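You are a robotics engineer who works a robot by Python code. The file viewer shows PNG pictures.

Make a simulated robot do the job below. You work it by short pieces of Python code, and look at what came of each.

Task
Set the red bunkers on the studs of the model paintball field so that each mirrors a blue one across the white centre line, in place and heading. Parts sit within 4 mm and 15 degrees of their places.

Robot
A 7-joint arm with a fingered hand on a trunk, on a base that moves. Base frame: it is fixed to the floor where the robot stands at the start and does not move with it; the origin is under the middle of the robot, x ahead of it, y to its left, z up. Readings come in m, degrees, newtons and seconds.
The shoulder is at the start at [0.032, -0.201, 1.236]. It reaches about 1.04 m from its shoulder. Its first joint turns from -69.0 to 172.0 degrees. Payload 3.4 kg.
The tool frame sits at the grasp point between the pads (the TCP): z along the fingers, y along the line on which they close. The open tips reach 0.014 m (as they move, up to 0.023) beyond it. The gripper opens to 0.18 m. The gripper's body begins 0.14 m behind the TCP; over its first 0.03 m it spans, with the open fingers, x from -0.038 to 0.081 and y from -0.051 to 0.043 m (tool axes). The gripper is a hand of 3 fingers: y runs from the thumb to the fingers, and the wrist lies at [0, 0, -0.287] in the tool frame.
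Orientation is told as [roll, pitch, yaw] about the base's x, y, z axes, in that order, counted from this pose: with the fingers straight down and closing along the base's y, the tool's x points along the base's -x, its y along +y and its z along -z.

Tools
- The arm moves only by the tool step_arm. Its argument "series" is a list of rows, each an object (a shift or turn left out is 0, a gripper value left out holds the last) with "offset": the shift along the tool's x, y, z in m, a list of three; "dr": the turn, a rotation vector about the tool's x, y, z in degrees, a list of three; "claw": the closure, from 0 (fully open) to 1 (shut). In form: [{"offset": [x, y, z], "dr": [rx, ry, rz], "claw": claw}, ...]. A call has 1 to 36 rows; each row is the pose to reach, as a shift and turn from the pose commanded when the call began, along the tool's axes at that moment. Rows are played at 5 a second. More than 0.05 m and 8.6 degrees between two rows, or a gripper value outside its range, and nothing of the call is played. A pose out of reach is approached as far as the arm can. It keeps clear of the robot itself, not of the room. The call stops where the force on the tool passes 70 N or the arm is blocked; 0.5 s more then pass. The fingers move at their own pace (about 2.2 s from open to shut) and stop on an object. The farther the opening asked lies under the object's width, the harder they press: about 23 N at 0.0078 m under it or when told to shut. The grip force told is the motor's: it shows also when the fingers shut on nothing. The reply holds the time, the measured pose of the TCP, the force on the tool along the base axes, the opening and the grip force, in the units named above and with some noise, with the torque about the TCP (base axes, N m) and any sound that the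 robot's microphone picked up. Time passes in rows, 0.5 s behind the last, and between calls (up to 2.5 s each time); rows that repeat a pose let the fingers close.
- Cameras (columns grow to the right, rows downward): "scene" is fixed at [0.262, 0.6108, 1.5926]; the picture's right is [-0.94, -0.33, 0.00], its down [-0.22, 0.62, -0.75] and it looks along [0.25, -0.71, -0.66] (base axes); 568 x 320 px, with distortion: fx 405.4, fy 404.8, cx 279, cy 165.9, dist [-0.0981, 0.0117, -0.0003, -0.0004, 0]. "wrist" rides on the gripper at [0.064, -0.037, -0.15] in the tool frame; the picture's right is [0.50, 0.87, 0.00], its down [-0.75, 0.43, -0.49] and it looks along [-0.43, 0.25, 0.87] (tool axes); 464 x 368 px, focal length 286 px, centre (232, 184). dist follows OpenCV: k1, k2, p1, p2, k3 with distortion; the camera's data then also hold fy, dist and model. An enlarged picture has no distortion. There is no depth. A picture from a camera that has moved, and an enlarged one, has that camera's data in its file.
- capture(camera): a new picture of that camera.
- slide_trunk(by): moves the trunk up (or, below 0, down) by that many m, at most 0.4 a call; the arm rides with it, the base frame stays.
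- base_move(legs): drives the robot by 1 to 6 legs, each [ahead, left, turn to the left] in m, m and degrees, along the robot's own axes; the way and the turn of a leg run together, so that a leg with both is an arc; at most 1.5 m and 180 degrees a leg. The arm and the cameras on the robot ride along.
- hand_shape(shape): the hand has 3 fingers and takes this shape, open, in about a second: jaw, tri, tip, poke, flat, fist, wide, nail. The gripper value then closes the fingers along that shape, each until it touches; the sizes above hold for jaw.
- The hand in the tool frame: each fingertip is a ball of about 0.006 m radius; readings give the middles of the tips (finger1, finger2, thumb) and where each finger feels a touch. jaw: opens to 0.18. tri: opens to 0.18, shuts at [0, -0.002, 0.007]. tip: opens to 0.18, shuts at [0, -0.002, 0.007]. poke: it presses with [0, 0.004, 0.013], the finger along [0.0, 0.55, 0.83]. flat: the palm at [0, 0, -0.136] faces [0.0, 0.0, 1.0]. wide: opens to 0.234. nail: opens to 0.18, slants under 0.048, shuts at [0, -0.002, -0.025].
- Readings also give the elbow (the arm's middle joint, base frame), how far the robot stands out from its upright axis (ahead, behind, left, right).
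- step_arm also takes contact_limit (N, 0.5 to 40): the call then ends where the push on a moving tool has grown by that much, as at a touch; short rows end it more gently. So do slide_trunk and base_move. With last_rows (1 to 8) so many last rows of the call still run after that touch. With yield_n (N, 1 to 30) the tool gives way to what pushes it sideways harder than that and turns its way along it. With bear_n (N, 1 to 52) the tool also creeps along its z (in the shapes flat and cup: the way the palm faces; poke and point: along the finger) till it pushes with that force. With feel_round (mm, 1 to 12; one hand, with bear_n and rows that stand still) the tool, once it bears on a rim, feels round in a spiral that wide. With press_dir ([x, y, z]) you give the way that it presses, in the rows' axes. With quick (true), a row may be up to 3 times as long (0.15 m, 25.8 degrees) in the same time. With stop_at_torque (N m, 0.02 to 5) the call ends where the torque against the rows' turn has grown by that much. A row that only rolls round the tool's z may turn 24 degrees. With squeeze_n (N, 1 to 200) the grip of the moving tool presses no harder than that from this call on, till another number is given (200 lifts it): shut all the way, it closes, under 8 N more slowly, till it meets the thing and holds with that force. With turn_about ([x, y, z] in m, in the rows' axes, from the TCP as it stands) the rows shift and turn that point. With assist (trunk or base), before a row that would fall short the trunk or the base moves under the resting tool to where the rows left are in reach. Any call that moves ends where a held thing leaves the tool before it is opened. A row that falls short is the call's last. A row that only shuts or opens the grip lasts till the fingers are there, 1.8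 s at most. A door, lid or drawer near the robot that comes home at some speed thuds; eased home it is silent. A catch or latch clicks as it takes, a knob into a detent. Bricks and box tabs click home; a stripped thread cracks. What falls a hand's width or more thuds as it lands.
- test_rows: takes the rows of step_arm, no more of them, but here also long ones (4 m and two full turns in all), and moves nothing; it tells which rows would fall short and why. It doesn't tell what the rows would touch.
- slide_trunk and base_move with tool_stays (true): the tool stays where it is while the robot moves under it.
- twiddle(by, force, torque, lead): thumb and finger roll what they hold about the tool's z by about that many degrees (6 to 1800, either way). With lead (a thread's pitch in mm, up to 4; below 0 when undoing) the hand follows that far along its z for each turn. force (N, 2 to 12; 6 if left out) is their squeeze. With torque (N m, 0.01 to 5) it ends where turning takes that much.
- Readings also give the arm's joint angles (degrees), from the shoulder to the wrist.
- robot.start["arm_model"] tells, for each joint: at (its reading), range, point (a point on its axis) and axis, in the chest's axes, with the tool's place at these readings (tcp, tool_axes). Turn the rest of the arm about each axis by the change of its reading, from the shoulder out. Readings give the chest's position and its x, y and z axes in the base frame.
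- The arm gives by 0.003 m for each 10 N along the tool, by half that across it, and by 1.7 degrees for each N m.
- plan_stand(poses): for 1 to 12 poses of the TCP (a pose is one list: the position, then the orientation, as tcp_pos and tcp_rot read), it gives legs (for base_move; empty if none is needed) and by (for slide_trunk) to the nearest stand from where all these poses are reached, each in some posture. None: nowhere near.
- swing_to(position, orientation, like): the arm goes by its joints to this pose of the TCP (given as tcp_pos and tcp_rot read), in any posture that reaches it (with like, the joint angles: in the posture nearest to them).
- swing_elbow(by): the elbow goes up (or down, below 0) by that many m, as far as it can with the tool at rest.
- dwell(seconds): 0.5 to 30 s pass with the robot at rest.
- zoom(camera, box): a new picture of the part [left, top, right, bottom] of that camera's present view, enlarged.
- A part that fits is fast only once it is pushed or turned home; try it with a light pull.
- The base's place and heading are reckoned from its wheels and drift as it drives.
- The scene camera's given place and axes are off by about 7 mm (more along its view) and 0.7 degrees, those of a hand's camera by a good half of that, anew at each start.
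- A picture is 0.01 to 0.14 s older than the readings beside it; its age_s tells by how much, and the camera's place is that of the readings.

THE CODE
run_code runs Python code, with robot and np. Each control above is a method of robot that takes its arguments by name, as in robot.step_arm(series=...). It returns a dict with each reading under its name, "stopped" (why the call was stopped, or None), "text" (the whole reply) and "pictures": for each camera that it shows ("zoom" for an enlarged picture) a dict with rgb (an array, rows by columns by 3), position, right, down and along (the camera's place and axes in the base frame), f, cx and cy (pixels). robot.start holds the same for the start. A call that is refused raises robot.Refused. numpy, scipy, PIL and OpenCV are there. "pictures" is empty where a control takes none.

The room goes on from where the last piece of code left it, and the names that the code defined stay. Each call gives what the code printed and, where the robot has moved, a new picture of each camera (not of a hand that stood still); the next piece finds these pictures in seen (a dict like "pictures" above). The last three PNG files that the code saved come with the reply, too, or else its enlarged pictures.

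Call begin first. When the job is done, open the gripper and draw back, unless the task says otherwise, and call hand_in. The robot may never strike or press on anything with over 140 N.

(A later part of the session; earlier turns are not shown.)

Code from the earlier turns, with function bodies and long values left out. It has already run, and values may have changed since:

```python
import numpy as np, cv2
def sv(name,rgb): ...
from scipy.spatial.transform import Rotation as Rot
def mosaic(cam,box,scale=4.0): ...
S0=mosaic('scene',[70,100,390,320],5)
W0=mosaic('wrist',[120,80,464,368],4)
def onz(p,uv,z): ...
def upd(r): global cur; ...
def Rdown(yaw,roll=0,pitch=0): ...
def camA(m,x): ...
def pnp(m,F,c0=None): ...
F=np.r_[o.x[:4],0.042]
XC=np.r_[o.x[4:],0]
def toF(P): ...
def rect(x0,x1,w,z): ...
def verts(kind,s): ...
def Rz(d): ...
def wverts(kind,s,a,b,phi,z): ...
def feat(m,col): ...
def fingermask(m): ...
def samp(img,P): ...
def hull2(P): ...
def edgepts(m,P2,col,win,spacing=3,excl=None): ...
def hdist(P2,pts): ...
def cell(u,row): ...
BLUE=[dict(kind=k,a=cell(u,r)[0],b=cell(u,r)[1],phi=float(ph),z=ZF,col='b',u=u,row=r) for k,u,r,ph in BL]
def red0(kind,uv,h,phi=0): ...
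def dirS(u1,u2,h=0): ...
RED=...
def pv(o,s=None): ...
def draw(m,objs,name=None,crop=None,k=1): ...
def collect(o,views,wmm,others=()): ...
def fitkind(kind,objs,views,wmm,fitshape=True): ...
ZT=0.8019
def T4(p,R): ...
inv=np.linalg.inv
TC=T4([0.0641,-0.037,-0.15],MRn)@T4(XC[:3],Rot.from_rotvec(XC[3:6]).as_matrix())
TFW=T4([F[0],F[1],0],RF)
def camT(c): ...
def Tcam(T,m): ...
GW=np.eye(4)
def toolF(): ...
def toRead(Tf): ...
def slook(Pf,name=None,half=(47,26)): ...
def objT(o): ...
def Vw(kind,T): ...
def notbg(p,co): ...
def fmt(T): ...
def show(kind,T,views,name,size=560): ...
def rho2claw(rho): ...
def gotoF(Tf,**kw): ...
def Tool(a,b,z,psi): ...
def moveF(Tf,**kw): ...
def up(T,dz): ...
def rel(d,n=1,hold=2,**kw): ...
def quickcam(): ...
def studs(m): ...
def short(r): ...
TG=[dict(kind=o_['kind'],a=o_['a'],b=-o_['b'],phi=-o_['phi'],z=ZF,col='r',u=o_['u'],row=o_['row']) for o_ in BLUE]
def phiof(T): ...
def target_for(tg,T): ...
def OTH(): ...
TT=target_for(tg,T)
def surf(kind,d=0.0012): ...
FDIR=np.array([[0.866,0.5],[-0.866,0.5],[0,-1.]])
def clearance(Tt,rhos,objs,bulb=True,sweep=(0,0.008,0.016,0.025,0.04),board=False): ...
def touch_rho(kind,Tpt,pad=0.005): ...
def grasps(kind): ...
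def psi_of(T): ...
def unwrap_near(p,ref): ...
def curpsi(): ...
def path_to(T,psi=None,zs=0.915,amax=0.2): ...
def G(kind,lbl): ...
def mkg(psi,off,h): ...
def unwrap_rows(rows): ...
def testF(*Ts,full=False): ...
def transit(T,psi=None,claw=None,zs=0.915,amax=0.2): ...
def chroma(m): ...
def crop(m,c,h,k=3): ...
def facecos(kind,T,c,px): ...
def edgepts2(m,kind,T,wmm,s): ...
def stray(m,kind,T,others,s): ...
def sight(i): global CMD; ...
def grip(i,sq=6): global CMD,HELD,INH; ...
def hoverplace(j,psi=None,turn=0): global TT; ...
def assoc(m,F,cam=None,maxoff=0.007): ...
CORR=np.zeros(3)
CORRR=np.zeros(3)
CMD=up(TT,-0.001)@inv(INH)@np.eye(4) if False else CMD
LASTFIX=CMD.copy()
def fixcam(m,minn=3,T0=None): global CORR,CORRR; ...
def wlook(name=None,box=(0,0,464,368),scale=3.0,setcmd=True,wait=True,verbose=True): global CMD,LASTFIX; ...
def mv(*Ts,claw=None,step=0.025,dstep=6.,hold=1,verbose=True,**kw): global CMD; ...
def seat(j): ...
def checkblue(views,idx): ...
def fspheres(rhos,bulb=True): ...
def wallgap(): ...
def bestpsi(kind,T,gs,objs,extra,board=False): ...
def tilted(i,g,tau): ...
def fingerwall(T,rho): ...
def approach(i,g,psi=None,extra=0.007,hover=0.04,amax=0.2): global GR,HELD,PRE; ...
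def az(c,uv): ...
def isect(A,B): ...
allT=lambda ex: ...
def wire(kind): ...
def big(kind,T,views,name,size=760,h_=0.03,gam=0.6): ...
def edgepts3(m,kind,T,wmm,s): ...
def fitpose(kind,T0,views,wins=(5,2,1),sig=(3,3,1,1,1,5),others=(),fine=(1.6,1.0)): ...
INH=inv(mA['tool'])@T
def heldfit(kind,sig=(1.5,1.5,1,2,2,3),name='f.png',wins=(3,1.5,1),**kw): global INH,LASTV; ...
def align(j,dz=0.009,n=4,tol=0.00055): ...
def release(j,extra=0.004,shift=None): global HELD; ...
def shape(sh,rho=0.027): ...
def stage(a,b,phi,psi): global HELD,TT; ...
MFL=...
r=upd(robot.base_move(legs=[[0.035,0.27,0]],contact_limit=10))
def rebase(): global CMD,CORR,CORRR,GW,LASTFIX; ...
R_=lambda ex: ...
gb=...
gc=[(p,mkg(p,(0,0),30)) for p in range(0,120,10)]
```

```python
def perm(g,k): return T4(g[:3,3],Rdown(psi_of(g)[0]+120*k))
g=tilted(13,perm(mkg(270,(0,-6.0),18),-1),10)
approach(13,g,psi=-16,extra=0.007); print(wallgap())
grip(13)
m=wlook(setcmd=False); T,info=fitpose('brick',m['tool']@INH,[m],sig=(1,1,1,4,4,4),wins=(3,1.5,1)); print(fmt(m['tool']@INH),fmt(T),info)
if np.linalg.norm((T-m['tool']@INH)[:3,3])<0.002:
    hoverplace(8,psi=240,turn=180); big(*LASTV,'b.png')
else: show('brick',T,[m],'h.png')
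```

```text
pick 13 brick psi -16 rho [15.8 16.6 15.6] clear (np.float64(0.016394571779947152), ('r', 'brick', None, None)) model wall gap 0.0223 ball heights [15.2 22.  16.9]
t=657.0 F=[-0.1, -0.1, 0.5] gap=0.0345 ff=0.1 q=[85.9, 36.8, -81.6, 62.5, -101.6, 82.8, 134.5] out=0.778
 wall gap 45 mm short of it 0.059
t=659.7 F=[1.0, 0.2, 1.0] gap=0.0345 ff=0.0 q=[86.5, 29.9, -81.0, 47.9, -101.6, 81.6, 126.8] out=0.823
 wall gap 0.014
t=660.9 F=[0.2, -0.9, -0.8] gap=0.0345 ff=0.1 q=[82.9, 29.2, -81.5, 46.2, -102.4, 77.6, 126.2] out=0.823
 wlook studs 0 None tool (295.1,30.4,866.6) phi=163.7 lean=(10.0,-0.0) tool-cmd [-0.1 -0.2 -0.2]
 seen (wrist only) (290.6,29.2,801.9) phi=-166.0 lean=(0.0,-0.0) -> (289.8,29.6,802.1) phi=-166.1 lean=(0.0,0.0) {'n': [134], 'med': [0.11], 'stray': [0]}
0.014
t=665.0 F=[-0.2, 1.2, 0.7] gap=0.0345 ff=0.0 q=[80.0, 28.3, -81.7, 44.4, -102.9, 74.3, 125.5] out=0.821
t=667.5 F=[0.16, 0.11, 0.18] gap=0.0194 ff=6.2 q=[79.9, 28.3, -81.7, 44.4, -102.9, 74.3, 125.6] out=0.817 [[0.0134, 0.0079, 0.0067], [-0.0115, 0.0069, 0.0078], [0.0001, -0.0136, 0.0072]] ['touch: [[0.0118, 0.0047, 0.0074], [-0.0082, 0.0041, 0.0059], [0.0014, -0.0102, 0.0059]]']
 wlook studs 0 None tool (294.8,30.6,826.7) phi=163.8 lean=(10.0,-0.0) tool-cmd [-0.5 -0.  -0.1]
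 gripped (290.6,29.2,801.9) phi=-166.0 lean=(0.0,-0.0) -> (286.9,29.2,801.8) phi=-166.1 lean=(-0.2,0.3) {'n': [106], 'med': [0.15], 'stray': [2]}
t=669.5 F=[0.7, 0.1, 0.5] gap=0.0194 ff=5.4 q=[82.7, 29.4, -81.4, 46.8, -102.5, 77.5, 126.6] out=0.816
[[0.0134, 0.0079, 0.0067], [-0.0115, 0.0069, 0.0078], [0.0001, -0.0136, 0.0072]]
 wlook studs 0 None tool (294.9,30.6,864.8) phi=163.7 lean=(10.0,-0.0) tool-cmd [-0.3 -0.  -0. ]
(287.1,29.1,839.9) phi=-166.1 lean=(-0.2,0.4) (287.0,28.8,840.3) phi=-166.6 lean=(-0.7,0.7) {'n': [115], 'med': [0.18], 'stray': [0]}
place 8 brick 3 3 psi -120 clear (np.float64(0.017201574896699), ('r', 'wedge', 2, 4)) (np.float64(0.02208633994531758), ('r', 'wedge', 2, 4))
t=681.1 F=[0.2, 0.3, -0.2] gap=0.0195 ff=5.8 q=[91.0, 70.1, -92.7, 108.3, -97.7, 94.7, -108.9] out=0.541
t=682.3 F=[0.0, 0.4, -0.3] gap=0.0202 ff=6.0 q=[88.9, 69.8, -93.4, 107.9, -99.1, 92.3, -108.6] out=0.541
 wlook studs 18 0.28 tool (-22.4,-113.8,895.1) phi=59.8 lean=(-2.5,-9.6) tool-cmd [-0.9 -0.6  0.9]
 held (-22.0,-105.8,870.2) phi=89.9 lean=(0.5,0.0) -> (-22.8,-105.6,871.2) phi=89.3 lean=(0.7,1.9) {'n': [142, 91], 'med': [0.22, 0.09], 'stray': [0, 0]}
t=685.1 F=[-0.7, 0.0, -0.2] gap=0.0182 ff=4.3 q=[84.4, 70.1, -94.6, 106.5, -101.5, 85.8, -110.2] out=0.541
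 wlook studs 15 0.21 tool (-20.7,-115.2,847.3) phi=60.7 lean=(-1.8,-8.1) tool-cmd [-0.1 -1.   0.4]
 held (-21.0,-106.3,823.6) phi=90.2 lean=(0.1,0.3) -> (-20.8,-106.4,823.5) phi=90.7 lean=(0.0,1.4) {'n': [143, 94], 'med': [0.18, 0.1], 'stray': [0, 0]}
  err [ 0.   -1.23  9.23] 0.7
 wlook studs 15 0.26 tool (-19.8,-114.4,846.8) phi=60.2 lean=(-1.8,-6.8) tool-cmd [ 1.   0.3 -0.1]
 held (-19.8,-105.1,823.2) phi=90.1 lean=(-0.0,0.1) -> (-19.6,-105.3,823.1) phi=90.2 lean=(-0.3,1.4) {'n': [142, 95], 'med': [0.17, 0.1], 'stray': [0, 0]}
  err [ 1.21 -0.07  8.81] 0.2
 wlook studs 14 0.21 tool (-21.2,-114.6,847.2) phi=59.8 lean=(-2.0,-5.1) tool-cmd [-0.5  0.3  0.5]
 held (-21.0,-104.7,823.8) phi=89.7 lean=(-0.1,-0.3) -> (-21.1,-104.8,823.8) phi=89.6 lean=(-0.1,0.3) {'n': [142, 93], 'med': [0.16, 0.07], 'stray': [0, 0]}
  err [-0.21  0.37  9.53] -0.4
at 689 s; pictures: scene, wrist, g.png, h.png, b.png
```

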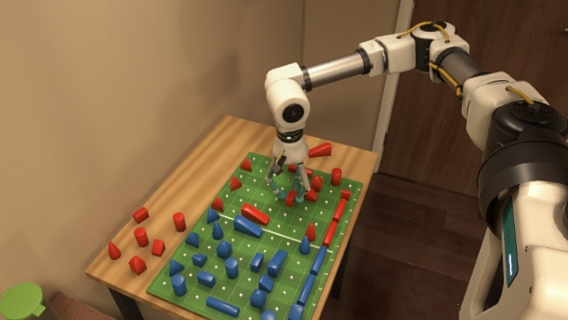

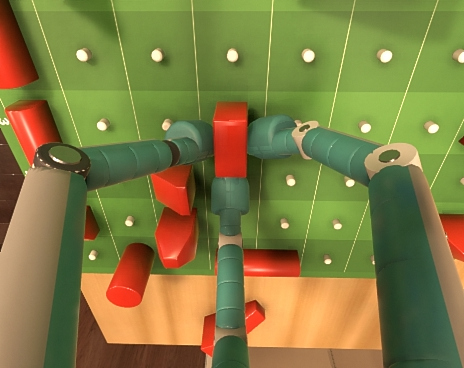

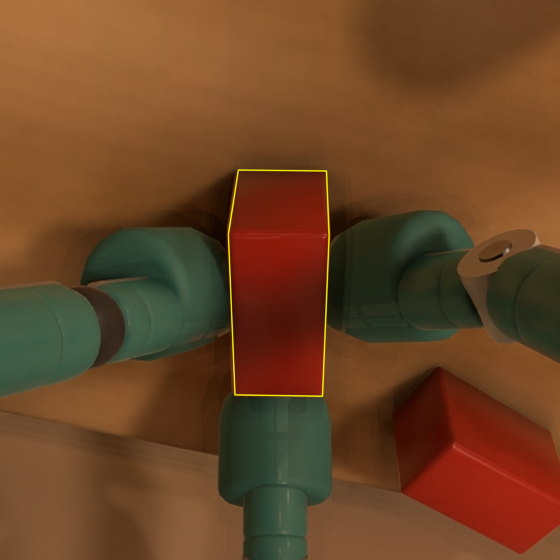

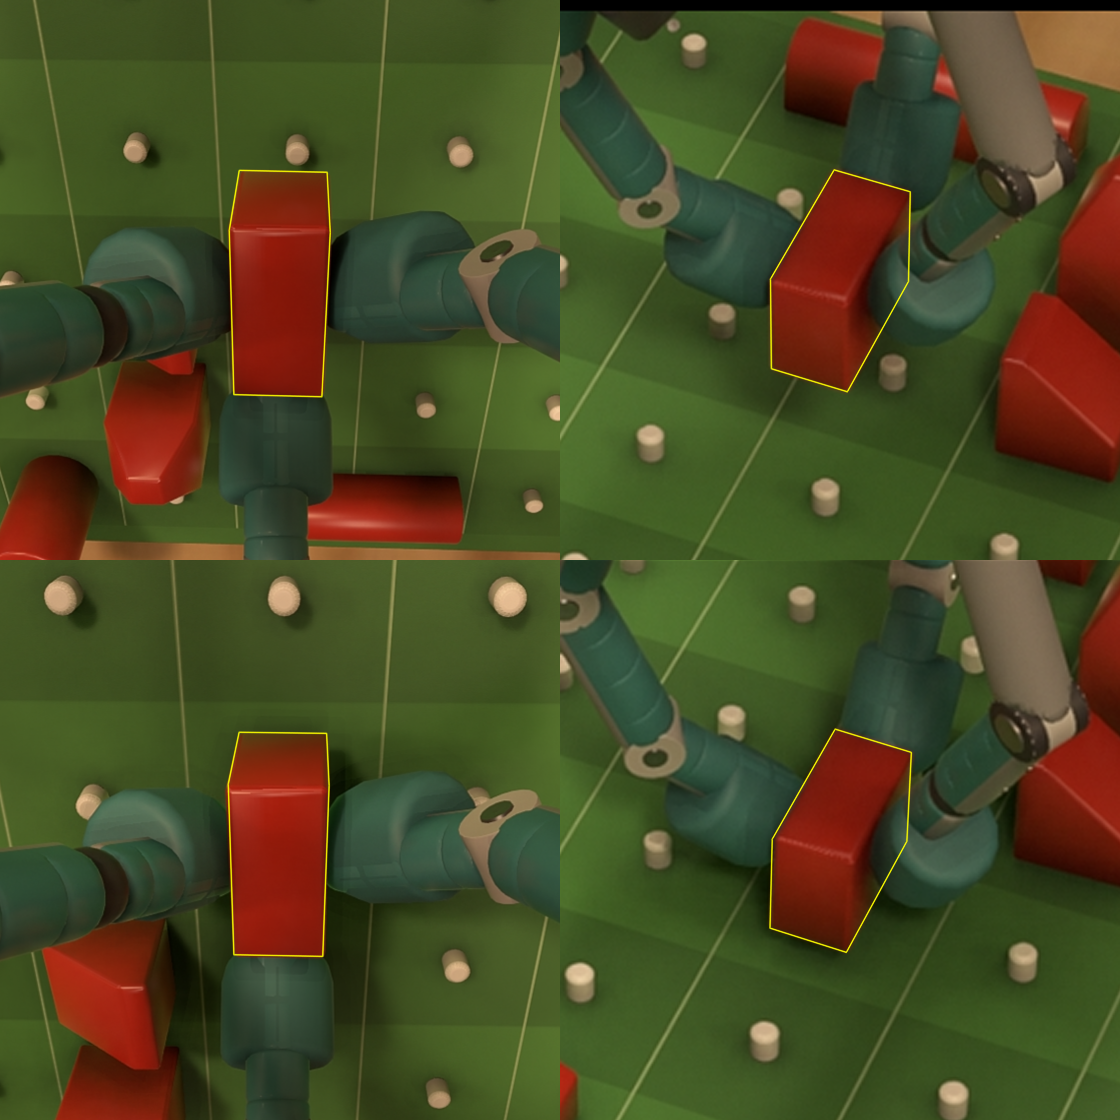

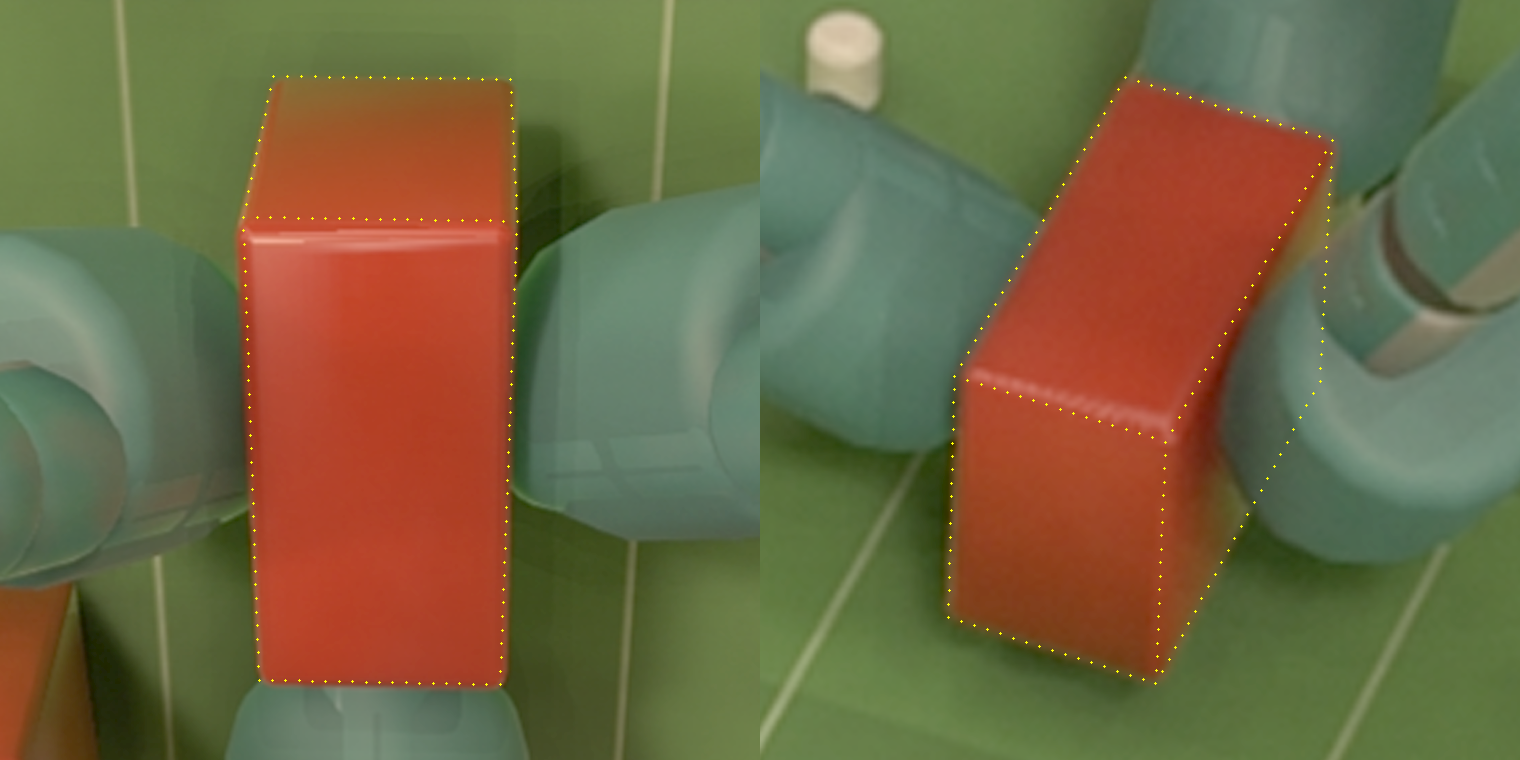

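```python
if seat(8):
    release(8,extra=0.003)
    shape('jaw')
    approach(0,mkg(0,(-11.5,5.8),10.5),psi=31,extra=0.007)
    grip(0,sq=7)
    m=wlook(); s=slook((CMD@INH)[:3,3]); T,info=fitpose('wing',m['tool']@INH,[m,s],sig=(1,1,1,4,4,4),wins=(3,1.5,1),others=OTH()); print(fmt(m['tool']@INH),fmt(T),info); show('wing',T,[m,s],'h.png')
    print(clearance(objT(TG[5])@inv(INH),[touch_rho('wing',inv(INH)).max()+0.001]*3,BLUE+OTH()))
```

```text
t=691.8 F=[0.2, 0.3, 2.1] gap=0.0202 ff=5.6 q=[82.5, 71.2, -94.3, 105.1, -100.0, 82.3, -111.7] out=0.539 STOP: stopped in row 13: the force on the tool changed by as much
 wlook studs 15 0.27 tool (-20.6,-114.6,837.1) phi=59.8 lean=(-2.0,-5.2) tool-cmd [0.6 0.  1.4]
 held (-20.4,-104.8,813.7) phi=89.6 lean=(-0.1,0.3) -> (-20.6,-105.2,815.3) phi=89.1 lean=(1.4,2.1) {'n': [151, 92], 'med': [0.18, 0.14], 'stray': [0, 0]}
  seat err [0.24 0.04 1.  ] t=692.3 F=[-0.43, -0.02, 1.07] gap=0.0209 ff=4.0 q=[82.5, 71.2, -94.3, 105.1, -100.0, 82.3, -111.7] out=0.539
t=693.7 F=[-0.41, 0.11, 0.32] gap=0.025 ff=0.0 q=[82.4, 71.2, -94.3, 105.1, -100.0, 82.3, -111.7] out=0.54 [[0.0163, 0.0089, 0.0059], [-0.0138, 0.0082, 0.0072], [0.0, -0.0168, 0.0067]] []
t=697.4 F=[-0.1, 0.0, 0.1] gap=0.0265 ff=0.0 q=[87.6, 72.9, -89.7, 107.5, -95.9, 91.0, -112.2] out=0.534
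 wlook studs 18 0.2 tool (-20.9,-114.8,909.5) phi=59.9 lean=(-2.0,-5.2) tool-cmd [-0.3 -0.3  0.4]
PLACED 8 brick (-21.1,-104.8,814.3) phi=88.9 lean=(0.6,-0.5) err [-0.3   0.37 -0.04] want phi 90 {'n': [176, 171], 'med': [0.26, 0.06], 'stray': [0, 0]}
pick 0 wing psi 31 rho [19.8 20.  21.4] clear (np.float64(0.025896637982712255), 'board') model wall gap 0.331 ball heights [10.5 10.5 10.5]
t=710.8 F=[0.3, 0.0, 0.3] gap=0.044 ff=0.1 q=[77.1, 87.9, -78.7, 84.4, -90.5, 85.7, 58.3] out=0.483
t=712.0 F=[0.7, -0.6, 0.4] gap=0.044 ff=0.1 q=[71.9, 86.6, -81.4, 82.8, -90.1, 77.9, 57.8] out=0.483
 wlook studs 15 0.14 tool (-12.8,-332.1,858.4) phi=-148.8 lean=(0.5,-0.0) tool-cmd [ 0.2  1.1 -1. ]
 seen (-19.9,-344.1,801.9) phi=31.3 lean=(0.0,0.0) -> (-19.7,-344.3,802.0) phi=31.4 lean=(-0.0,0.0) {'n': [125, 193], 'med': [0.03, 0.03], 'stray': [7, 0]}
t=715.4 F=[-0.6, 0.6, -0.5] gap=0.044 ff=0.0 q=[68.5, 84.8, -83.0, 80.6, -89.8, 73.2, 57.3] out=0.483
t=717.7 F=[-0.21, 0.09, -0.02] gap=0.0255 ff=7.3 q=[68.5, 84.8, -83.0, 80.7, -89.9, 73.3, 57.5] out=0.481 [[0.0113, 0.0099, 0.0055], [-0.01, 0.01, 0.0054], [0.0002, -0.0199, 0.0067]] ['touch: [[0.0108, 0.0054, 0.0066], [-0.01, 0.006, 0.0053], [-0.0002, -0.0167, 0.0061]]']
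 wlook studs 9 0.15 tool (-13.3,-332.9,819.2) phi=-148.8 lean=(0.0,-0.2) tool-cmd [-0.4  0.5 -0.2]
 gripped (-19.7,-344.3,801.9) phi=31.4 lean=(0.0,0.0) -> (-18.4,-344.0,802.3) phi=33.0 lean=(-0.2,-0.3) {'n': [80, 106], 'med': [0.07, 0.09], 'stray': [48, 0]}
t=720.0 F=[-0.4, -0.4, -0.8] gap=0.0267 ff=7.5 q=[70.8, 86.3, -80.2, 82.4, -90.3, 78.4, 57.7] out=0.481
[[0.0123, 0.0073, 0.006], [-0.0108, 0.0095, 0.0058], [0.0006, -0.0212, 0.007]]
 wlook studs 15 0.1 tool (-13.3,-333.5,857.5) phi=-148.8 lean=(0.0,-0.1) tool-cmd [-0.4 -0.1  0.1]
(-18.4,-344.6,840.7) phi=33.0 lean=(-0.2,-0.3) (-18.2,-344.8,841.2) phi=32.7 lean=(0.5,-2.5) {'n': [72, 62], 'med': [0.06, 0.07], 'stray': [0, 0]}
(np.float64(0.002427717506630343), ('r', 'brick', 3, 3))
at 721 s; pictures: scene, wrist, a.png, g.png, h.png
```

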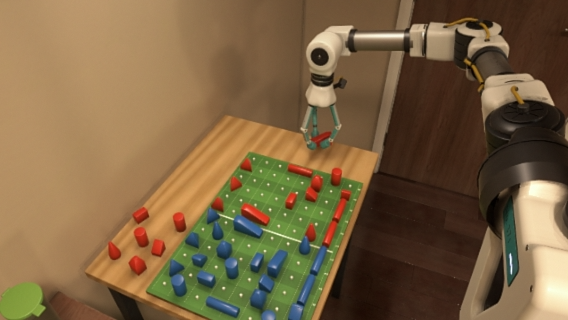

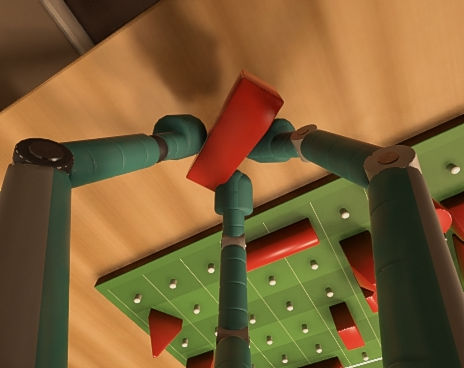

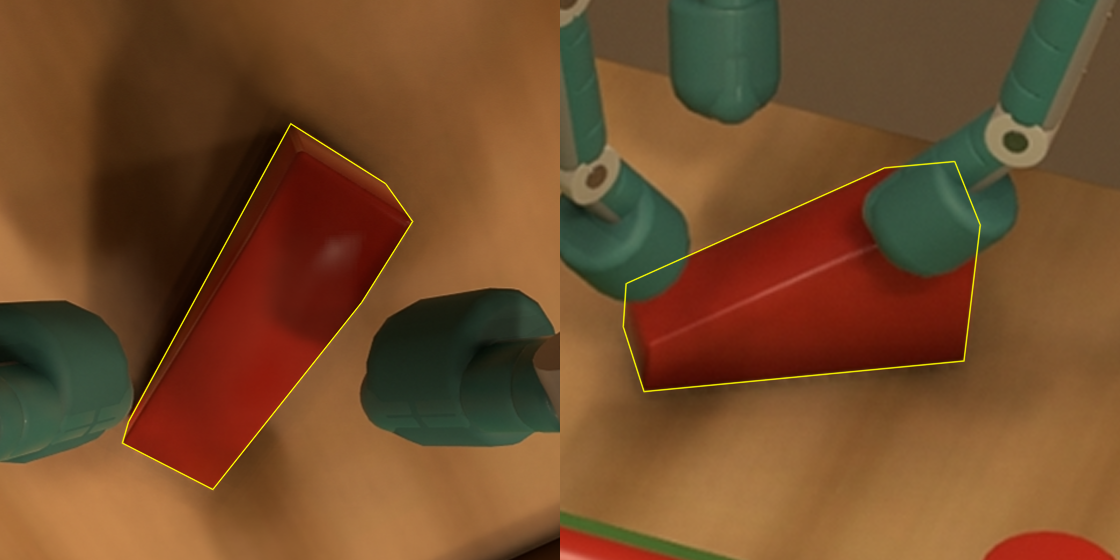

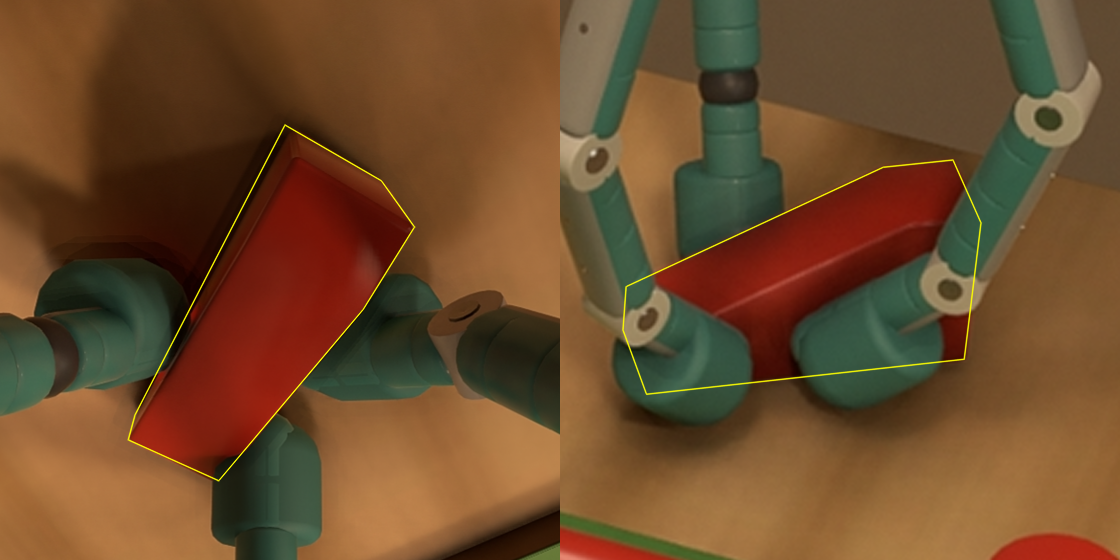

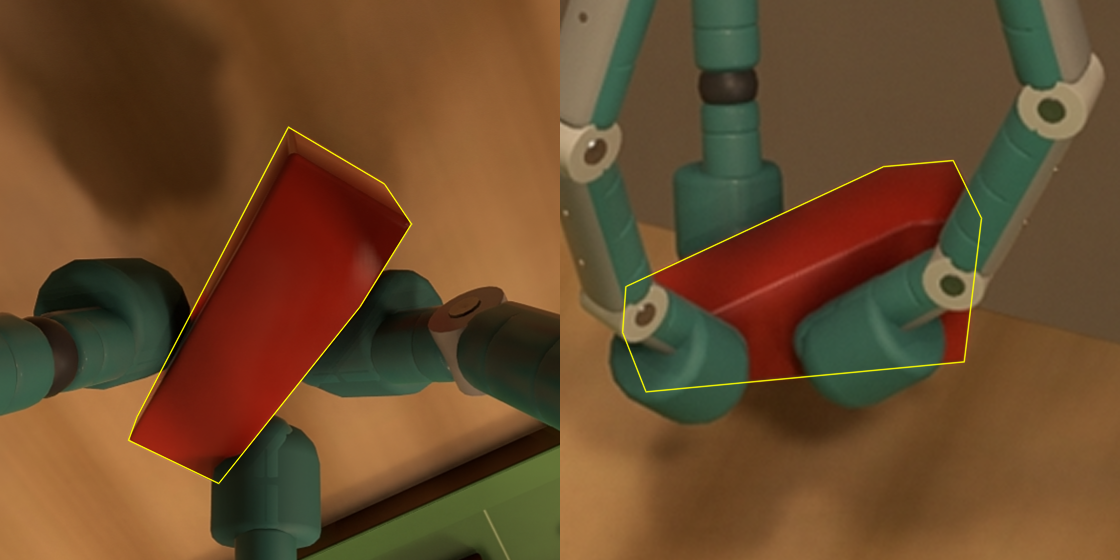

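```python
hoverplace(5,psi=90); big(*LASTV,'b.png',h_=0.045)
print(touch_rho('wing',inv(INH)),clearance(TT@inv(INH),[touch_rho('wing',inv(INH)).max()+0.001]*3,BLUE+OTH()))
```

```text
place 5 wing 2 2.5 psi 88 clear (np.float64(0.0014326312131783415), ('r', 'brick', 3, 3)) (np.float64(0.007741324223842542), ('r', 'brick', 3, 3))
t=723.5 F=[0.7, -1.0, -0.7] gap=0.0267 ff=7.2 q=[75.8, 76.9, -77.5, 118.2, -95.2, 89.3, 45.3] out=0.485
t=724.4 F=[-0.4, 0.4, -0.4] gap=0.0267 ff=7.4 q=[73.0, 76.4, -78.8, 117.4, -97.6, 86.0, 45.3] out=0.487
 wlook studs 13 0.22 tool (-70.7,-73.6,886.8) phi=-91.6 lean=(0.0,-0.0) tool-cmd [-1.3  0.1  0.8]
 held (-64.2,-84.0,870.0) phi=90.2 lean=(0.3,-0.4) -> (-63.9,-83.8,870.3) phi=89.7 lean=(1.9,-2.1) {'n': [187, 105], 'med': [0.07, 0.04], 'stray': [0, 0]}
t=727.2 F=[-0.1, -0.3, -1.2] gap=0.0267 ff=6.4 q=[68.8, 75.2, -80.9, 117.8, -104.6, 81.2, 47.4] out=0.481
 wlook studs 12 0.3 tool (-69.9,-73.8,840.0) phi=-91.1 lean=(2.1,-1.8) tool-cmd [ 0.3 -0.3  0.8]
 held (-62.5,-84.4,824.1) phi=90.3 lean=(-0.2,-0.4) -> (-62.5,-84.4,824.1) phi=90.1 lean=(-0.2,-0.3) {'n': [193, 125], 'med': [0.06, 0.05], 'stray': [0, 0]}
  err [ 0.4  -0.16  9.78] 0.1
[0.0166 0.0178 0.0228] (np.float64(0.003159954954077171), ('r', 'brick', 3, 3))
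at 728 s; pictures: scene, wrist, h.png, b.png
```

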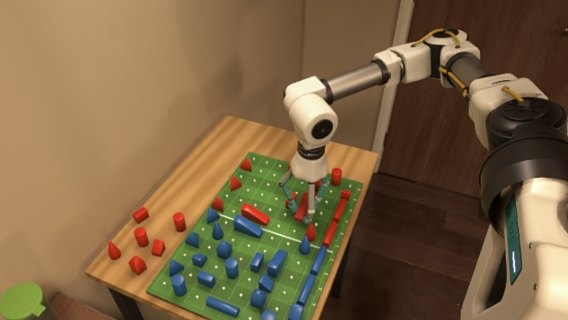

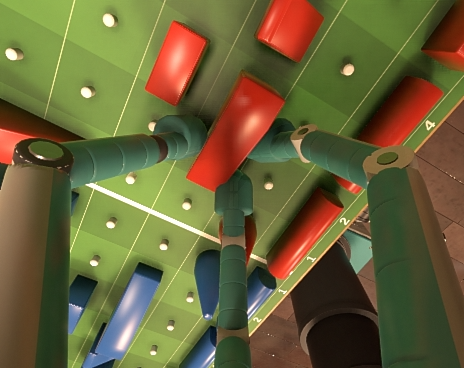

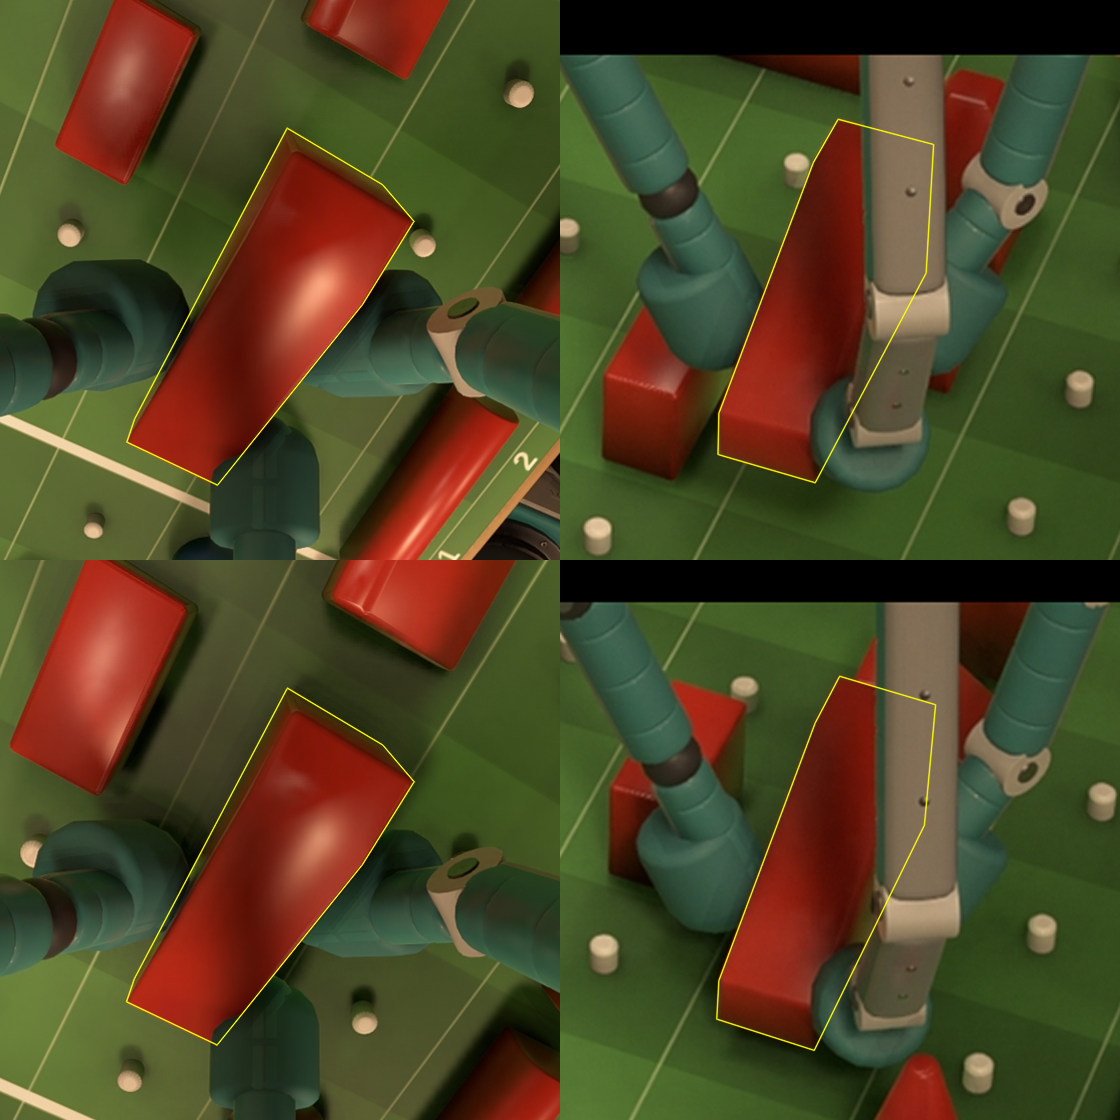

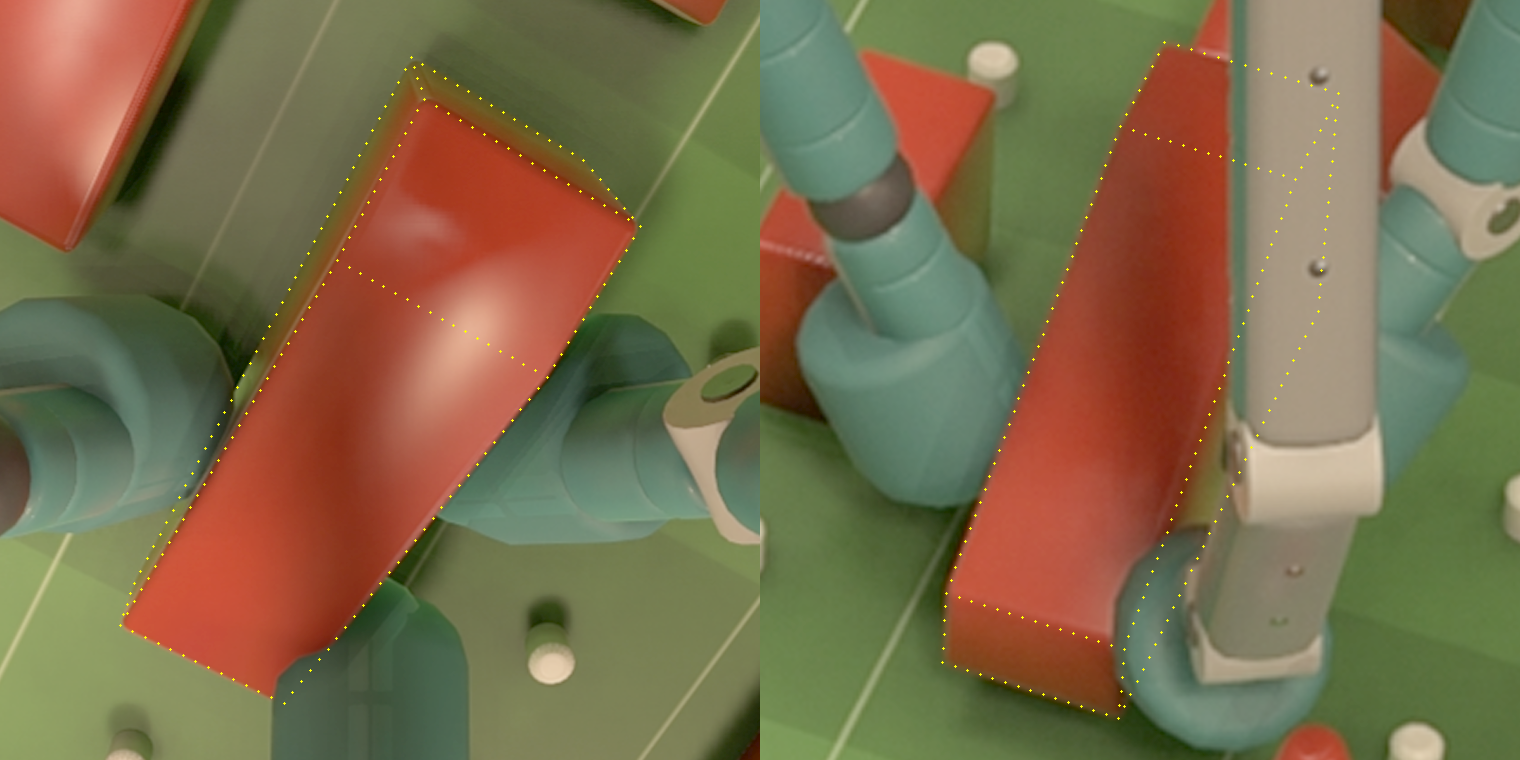

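```python
if seat(5):
    im=release(5,extra=0.0015)
    shape('tri')
    approach(16,tilted(16,mkg(-20,(0,0),28),7),psi=-20,extra=0.007); print(wallgap())
    grip(16)
    hoverplace(17,psi=50,turn=70); big(*LASTV,'b.png',h_=0.035); sv('h.png',np.vstack([im,show(*LASTV,None)]))
```

```text
t=731.7 F=[-0.3, 0.7, 1.4] gap=0.0269 ff=6.9 q=[67.6, 74.9, -81.3, 117.1, -105.6, 79.9, 47.4] out=0.481 STOP: stopped in row 13: the force on the tool changed by as much 
 wlook studs 11 0.37 tool (-70.1,-74.1,829.5) phi=-91.1 lean=(2.2,-1.8) tool-cmd [-0.2 -0.3  1. ]
 held (-62.6,-84.7,813.6) phi=90.1 lean=(-0.3,-0.3) -> (-62.6,-84.8,814.0) phi=90.0 lean=(-0.1,0.1) {'n': [165, 119], 'med': [0.09, 0.09], 'stray': [0, 0]}
  seat err [ 0.22 -0.56 -0.25] t=732.2 F=[0.06, 0.66, 1.23] gap=0.0269 ff=6.3 q=[67.6, 75.0, -81.3, 117.2, -105.7, 79.9, 47.4] out=0.481
t=733.8 F=[-0.11, 0.27, 0.36] gap=0.0368 ff=0.0 q=[67.6, 75.0, -81.4, 117.2, -105.7, 79.9, 47.4] out=0.481 [[0.0214, 0.0118, 0.0072], [-0.0205, 0.0118, 0.0073], [0.0003, -0.0253, 0.0063]] []
t=737.2 F=[-1.1, -0.5, 0.3] gap=0.0368 ff=0.1 q=[72.7, 76.7, -76.1, 119.9, -99.4, 88.2, 46.9] out=0.478
 wlook studs 16 0.26 tool (-69.9,-74.3,901.4) phi=-91.1 lean=(2.1,-1.8) tool-cmd [ 0.2 -0.2 -0.1]
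PLACED 5 wing (-62.5,-84.6,814.1) phi=90.0 lean=(-0.2,-0.1) err [ 0.39 -0.38 -0.22] want phi 90 {'n': [239, 202], 'med': [0.1, 0.11], 'stray': [0, 0]}
pick 16 can psi -20 rho [18.6 18.8 18.6] clear (np.float64(0.013270303351971748), ('r', 'wedge', None, None)) model wall gap 0.0433 ball heights [26.  31.1 26.9]
t=746.5 F=[0.3, -0.5, -0.2] gap=0.039 ff=0.0 q=[79.6, 24.6, -70.6, 61.7, -111.2, 91.3, 146.8] out=0.764
 wall gap 45 mm short of it 0.0792
t=748.9 F=[0.2, 0.0, -0.2] gap=0.039 ff=0.1 q=[81.6, 18.7, -70.3, 47.4, -111.9, 89.0, 139.0] out=0.807
 wall gap 0.0363
t=750.0 F=[0.1, -0.7, -0.6] gap=0.039 ff=0.1 q=[79.0, 18.1, -71.0, 45.6, -112.8, 85.6, 138.1] out=0.809
 wlook studs 0 None tool (267.9,149.4,875.6) phi=159.9 lean=(7.1,0.1) tool-cmd [-0.3  1.1 -1.2]
 seen (wrist only) (269.1,148.3,801.9) phi=0.0 lean=(0.0,0.0) -> (267.3,148.2,802.0) phi=-0.0 lean=(-0.0,-0.0) {'n': [81], 'med': [0.05], 'stray': [0]}
0.0353
t=753.3 F=[0.1, 0.0, 0.0] gap=0.039 ff=0.1 q=[76.3, 17.6, -71.6, 44.4, -113.5, 82.3, 137.7] out=0.806
t=755.6 F=[0.1, 0.1, 0.13] gap=0.0246 ff=5.9 q=[76.3, 17.7, -71.6, 44.4, -113.5, 82.3, 137.7] out=0.803 [[0.0162, 0.0086, 0.0068], [-0.0155, 0.0086, 0.0066], [0.0002, -0.0179, 0.0068]] ['touch: [[0.0122, 0.0075, 0.0087], [-0.0124, 0.0071, 0.0071], [0.0001, -0.0137, 0.007]]']
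 wlook studs 0 None tool (267.6,148.6,836.8) phi=159.8 lean=(7.1,0.1) tool-cmd [-0.6  0.3 -0. ]
 gripped (269.1,148.3,801.9) phi=0.0 lean=(0.0,0.0) -> (269.1,148.9,802.0) phi=-0.1 lean=(-0.0,-0.0) {'n': [62], 'med': [0.08], 'stray': [0]}
t=757.7 F=[0.3, 0.2, 0.8] gap=0.0246 ff=6.1 q=[78.9, 18.4, -71.2, 46.3, -112.6, 85.5, 138.6] out=0.803
[[0.0162, 0.0086, 0.0068], [-0.0155, 0.0086, 0.0066], [0.0002, -0.0179, 0.0068]]
place 17 can 6 6 psi 50 clear (np.float64(0.022621906785508013), ('r', 'dorito', 7, 5)) (0.03, None)
t=762.1 F=[-0.5, -1.2, -0.3] gap=0.0241 ff=6.3 q=[72.2, 69.1, -67.6, 71.5, -91.9, 88.8, 43.8] out=0.614
t=762.8 F=[0.3, 0.4, -0.3] gap=0.0241 ff=6.3 q=[71.2, 69.1, -67.9, 71.4, -92.0, 87.6, 43.7] out=0.614
 wlook studs 19 0.16 tool (103.2,-232.7,906.2) phi=-130.2 lean=(2.1,6.3) tool-cmd [-1.7 -0.1  2. ]
 held (103.3,-231.5,871.3) phi=69.9 lean=(0.3,0.4) -> (102.9,-232.1,872.9) phi=69.5 lean=(1.3,-1.2) {'n': [102, 116], 'med': [0.09, 0.05], 'stray': [0, 0]}
t=765.9 F=[0.9, 0.3, -0.4] gap=0.0252 ff=5.7 q=[66.7, 68.7, -68.8, 71.9, -93.2, 81.0, 43.7] out=0.615
 wlook studs 14 0.18 tool (105.5,-230.5,856.4) phi=-129.6 lean=(3.4,5.2) tool-cmd [ 0.7  0.7 -0.2]
 held (105.9,-230.5,823.1) phi=69.9 lean=(-0.0,-0.1) -> (106.1,-230.6,823.3) phi=69.7 lean=(-0.9,0.3) {'n': [120, 111], 'med': [0.13, 0.12], 'stray': [0, 0]}
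  err [0.99 0.55 9.02] 0
 wlook studs 14 0.16 tool (105.3,-230.9,856.0) phi=-129.2 lean=(2.7,5.6) tool-cmd [ 0.3  0.2 -0.4]
 held (105.6,-230.9,822.9) phi=70.1 lean=(-0.2,-0.0) -> (105.7,-230.9,823.0) phi=69.9 lean=(-0.4,0.0) {'n': [121, 111], 'med': [0.09, 0.08], 'stray': [0, 0]}
  err [0.59 0.27 8.66] 0
 wlook studs 15 0.19 tool (105.2,-231.3,856.1) phi=-129.2 lean=(2.7,5.5) tool-cmd [ 0.2 -0.2 -0.3]
 held (105.6,-231.4,823.0) phi=69.9 lean=(-0.3,0.0) -> (105.6,-231.5,823.2) phi=69.8 lean=(-0.4,0.1) {'n': [121, 112], 'med': [0.07, 0.1], 'stray': [0, 0]}
  err [ 0.49 -0.27  8.94] 0
 wlook studs 15 0.27 tool (104.7,-231.3,856.8) phi=-128.8 lean=(1.9,5.9) tool-cmd [-0.3 -0.2  0.7]
 held (104.7,-231.3,824.0) phi=70.3 lean=(0.2,-0.2) -> (104.7,-231.1,823.5) phi=70.2 lean=(0.3,-0.0) {'n': [122, 112], 'med': [0.1, 0.07], 'stray': [0, 0]}
  err [-0.42  0.08  9.24] 0
at 771 s; pictures: scene, wrist, g.png, b.png, h.png
```

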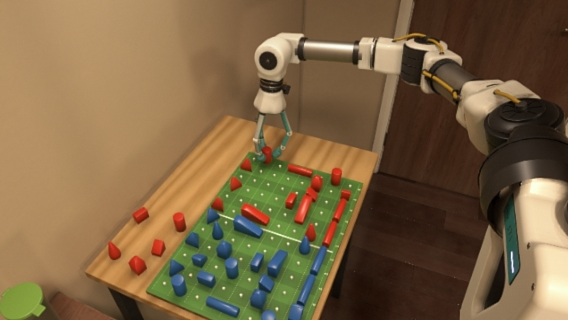

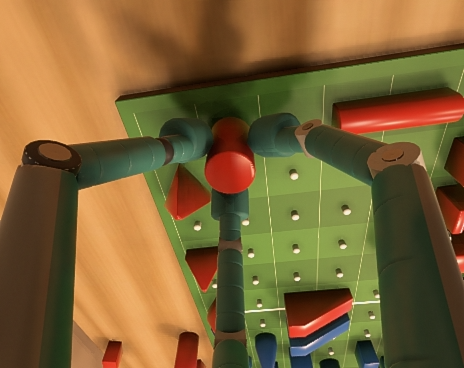

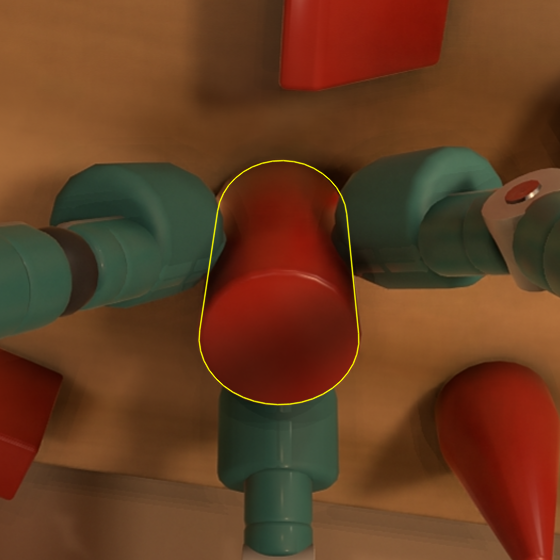

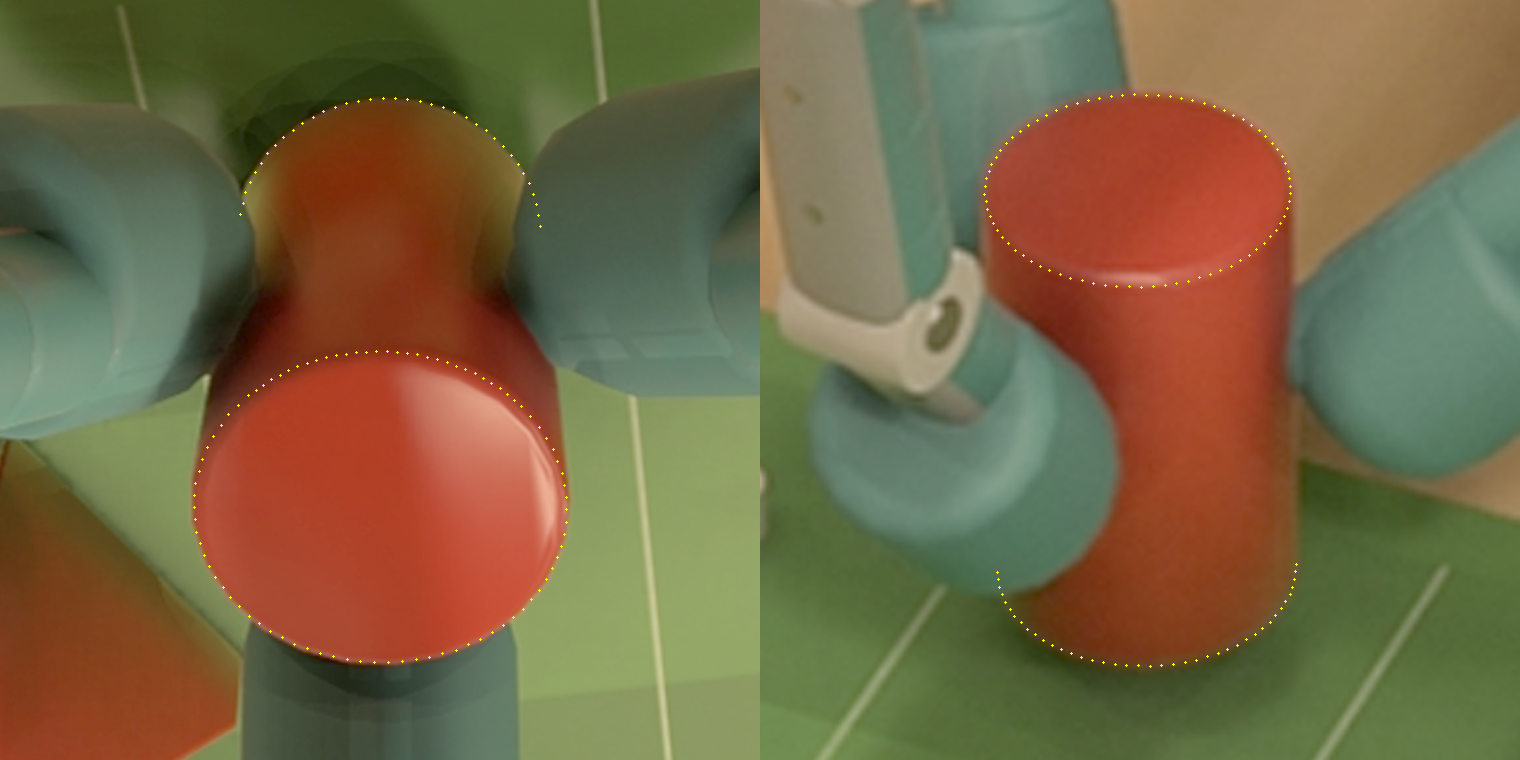

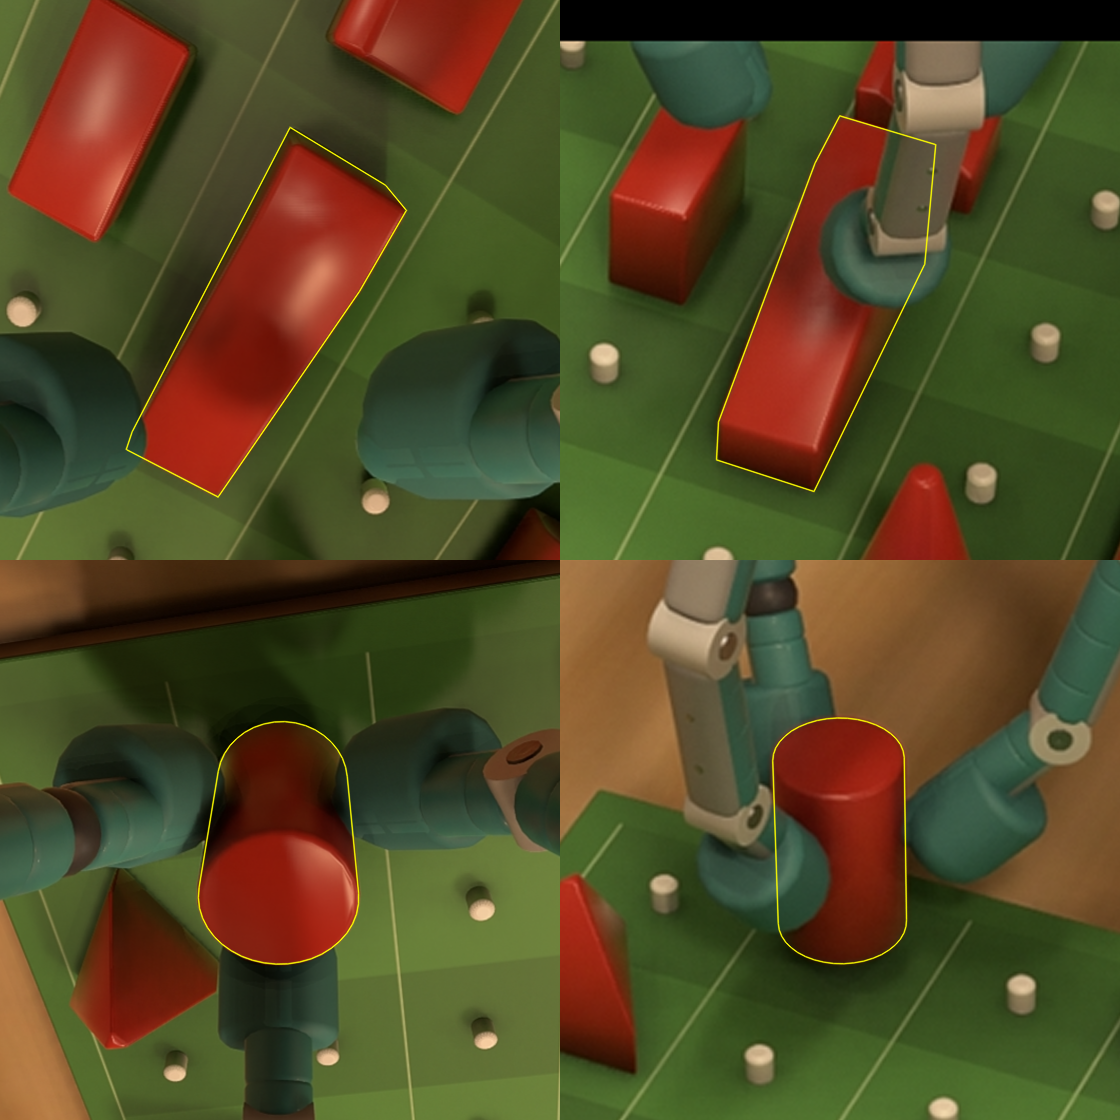

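```python
if seat(17):
    release(17,extra=0.004)
for tau in (0,-4):
  for h in (12,13):
    for sx in (0,-1.5,-2.5):
        g=tilted(17,mkg(270,(sx,-3.0),h),tau); Tg=objT(RED[17])@g
        print(tau,h,sx,'tcp a',round(Tg[0,3],4),np.round(touch_rho('wedge',g)*1000,1),clearance(Tg,[0.0245]*3,R_([17]),board=True),'own',round(clearance(Tg,[0.0245]*3,[RED[17]],bulb=False)[0]*1000,1),round(clearance(Tg,[0.0245]*3,[RED[17]])[0]*1000,1))
```

```text
t=774.0 F=[-0.2, 0.6, 0.7] gap=0.0241 ff=6.3 q=[66.2, 67.4, -69.0, 69.2, -92.5, 81.5, 41.3] out=0.617 STOP: stopped in row 13: the force on the tool changed by as much as
 wlook studs 14 0.19 tool (104.6,-231.5,847.5) phi=-128.8 lean=(2.0,5.9) tool-cmd [-0.1 -0.2 -0. ]
 held (104.7,-231.3,814.2) phi=70.2 lean=(0.3,-0.0) -> (105.1,-231.3,814.5) phi=70.1 lean=(0.2,-0.5) {'n': [121, 112], 'med': [0.09, 0.08], 'stray': [0, 0]}
  seat err [-0.1  -0.06  0.16] t=774.5 F=[0.18, 0.0, 1.24] gap=0.0239 ff=5.9 q=[66.2, 67.4, -69.0, 69.2, -92.5, 81.5, 41.3] out=0.616
t=776.2 F=[0.07, 0.0, 0.35] gap=0.0342 ff=0.1 q=[66.1, 67.3, -69.0, 69.3, -92.6, 81.5, 41.4] out=0.619 [[0.0212, 0.0125, 0.0069], [-0.0216, 0.0109, 0.0072], [-0.0005, -0.0238, 0.007]] []
t=779.0 F=[0.5, 0.0, 0.0] gap=0.0342 ff=0.0 q=[72.0, 68.6, -66.6, 71.5, -92.9, 89.7, 42.8] out=0.619
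 wlook studs 21 0.18 tool (104.9,-231.6,919.2) phi=-128.8 lean=(2.0,5.9) tool-cmd [ 0.3 -0.1 -0.2]
PLACED 17 can (105.3,-231.3,814.2) phi=70.4 lean=(-0.1,0.3) err [ 0.13 -0.07 -0.1 ] want phi 70 {'n': [171, 200], 'med': [0.11, 0.06], 'stray': [0, 0]}
0 12 0 tcp a 0.2188 [19.2 19.  15.4] (np.float64(-0.0005288993610014503), 'board') own 3.4 3.4
0 12 -1.5 tcp a 0.2203 [20.8 17.4 15.4] (np.float64(0.0009292614736141989), 'board') own 1.9 1.9
0 12 -2.5 tcp a 0.2213 [22.  16.2 15.4] (np.float64(0.0018889258912073315), 'board') own 0.9 0.9
0 13 0 tcp a 0.2188 [19.2 19.  15.4] (np.float64(-0.00026902856521041074), 'board') own 3.4 3.4
0 13 -1.5 tcp a 0.2203 [20.8 17.4 15.4] (np.float64(0.0011580047149230156), 'board') own 1.9 1.9
0 13 -2.5 tcp a 0.2213 [22.  16.2 15.4] (np.float64(0.002116988142734028), 'board') own 0.9 0.9
-4 12 0 tcp a 0.2193 [19.2 19.  15.4] (np.float64(0.0003064174853318804), 'board') own 3.3 3.3
-4 12 -1.5 tcp a 0.2208 [20.8 17.4 15.4] (np.float64(0.0016987080841108244), 'board') own 1.8 1.8
-4 12 -2.5 tcp a 0.2218 [22.  16.2 15.4] (np.float64(0.002638230808527854), 'board') own 0.8 0.8
-4 13 0 tcp a 0.2193 [19.2 19.2 15.4] (np.float64(0.0007183690575588222), 'board') own 3.3 3.3
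-4 13 -1.5 tcp a 0.2208 [20.8 17.4 15.4] (np.float64(0.0020668390983433777), 'board') own 1.8 1.8
-4 13 -2.5 tcp a 0.2218 [22.  16.2 15.4] (np.float64(0.0029816464196178224), 'board') own 0.8 0.8
at 780 s; pictures: scene, wrist, p.png, r.png
```

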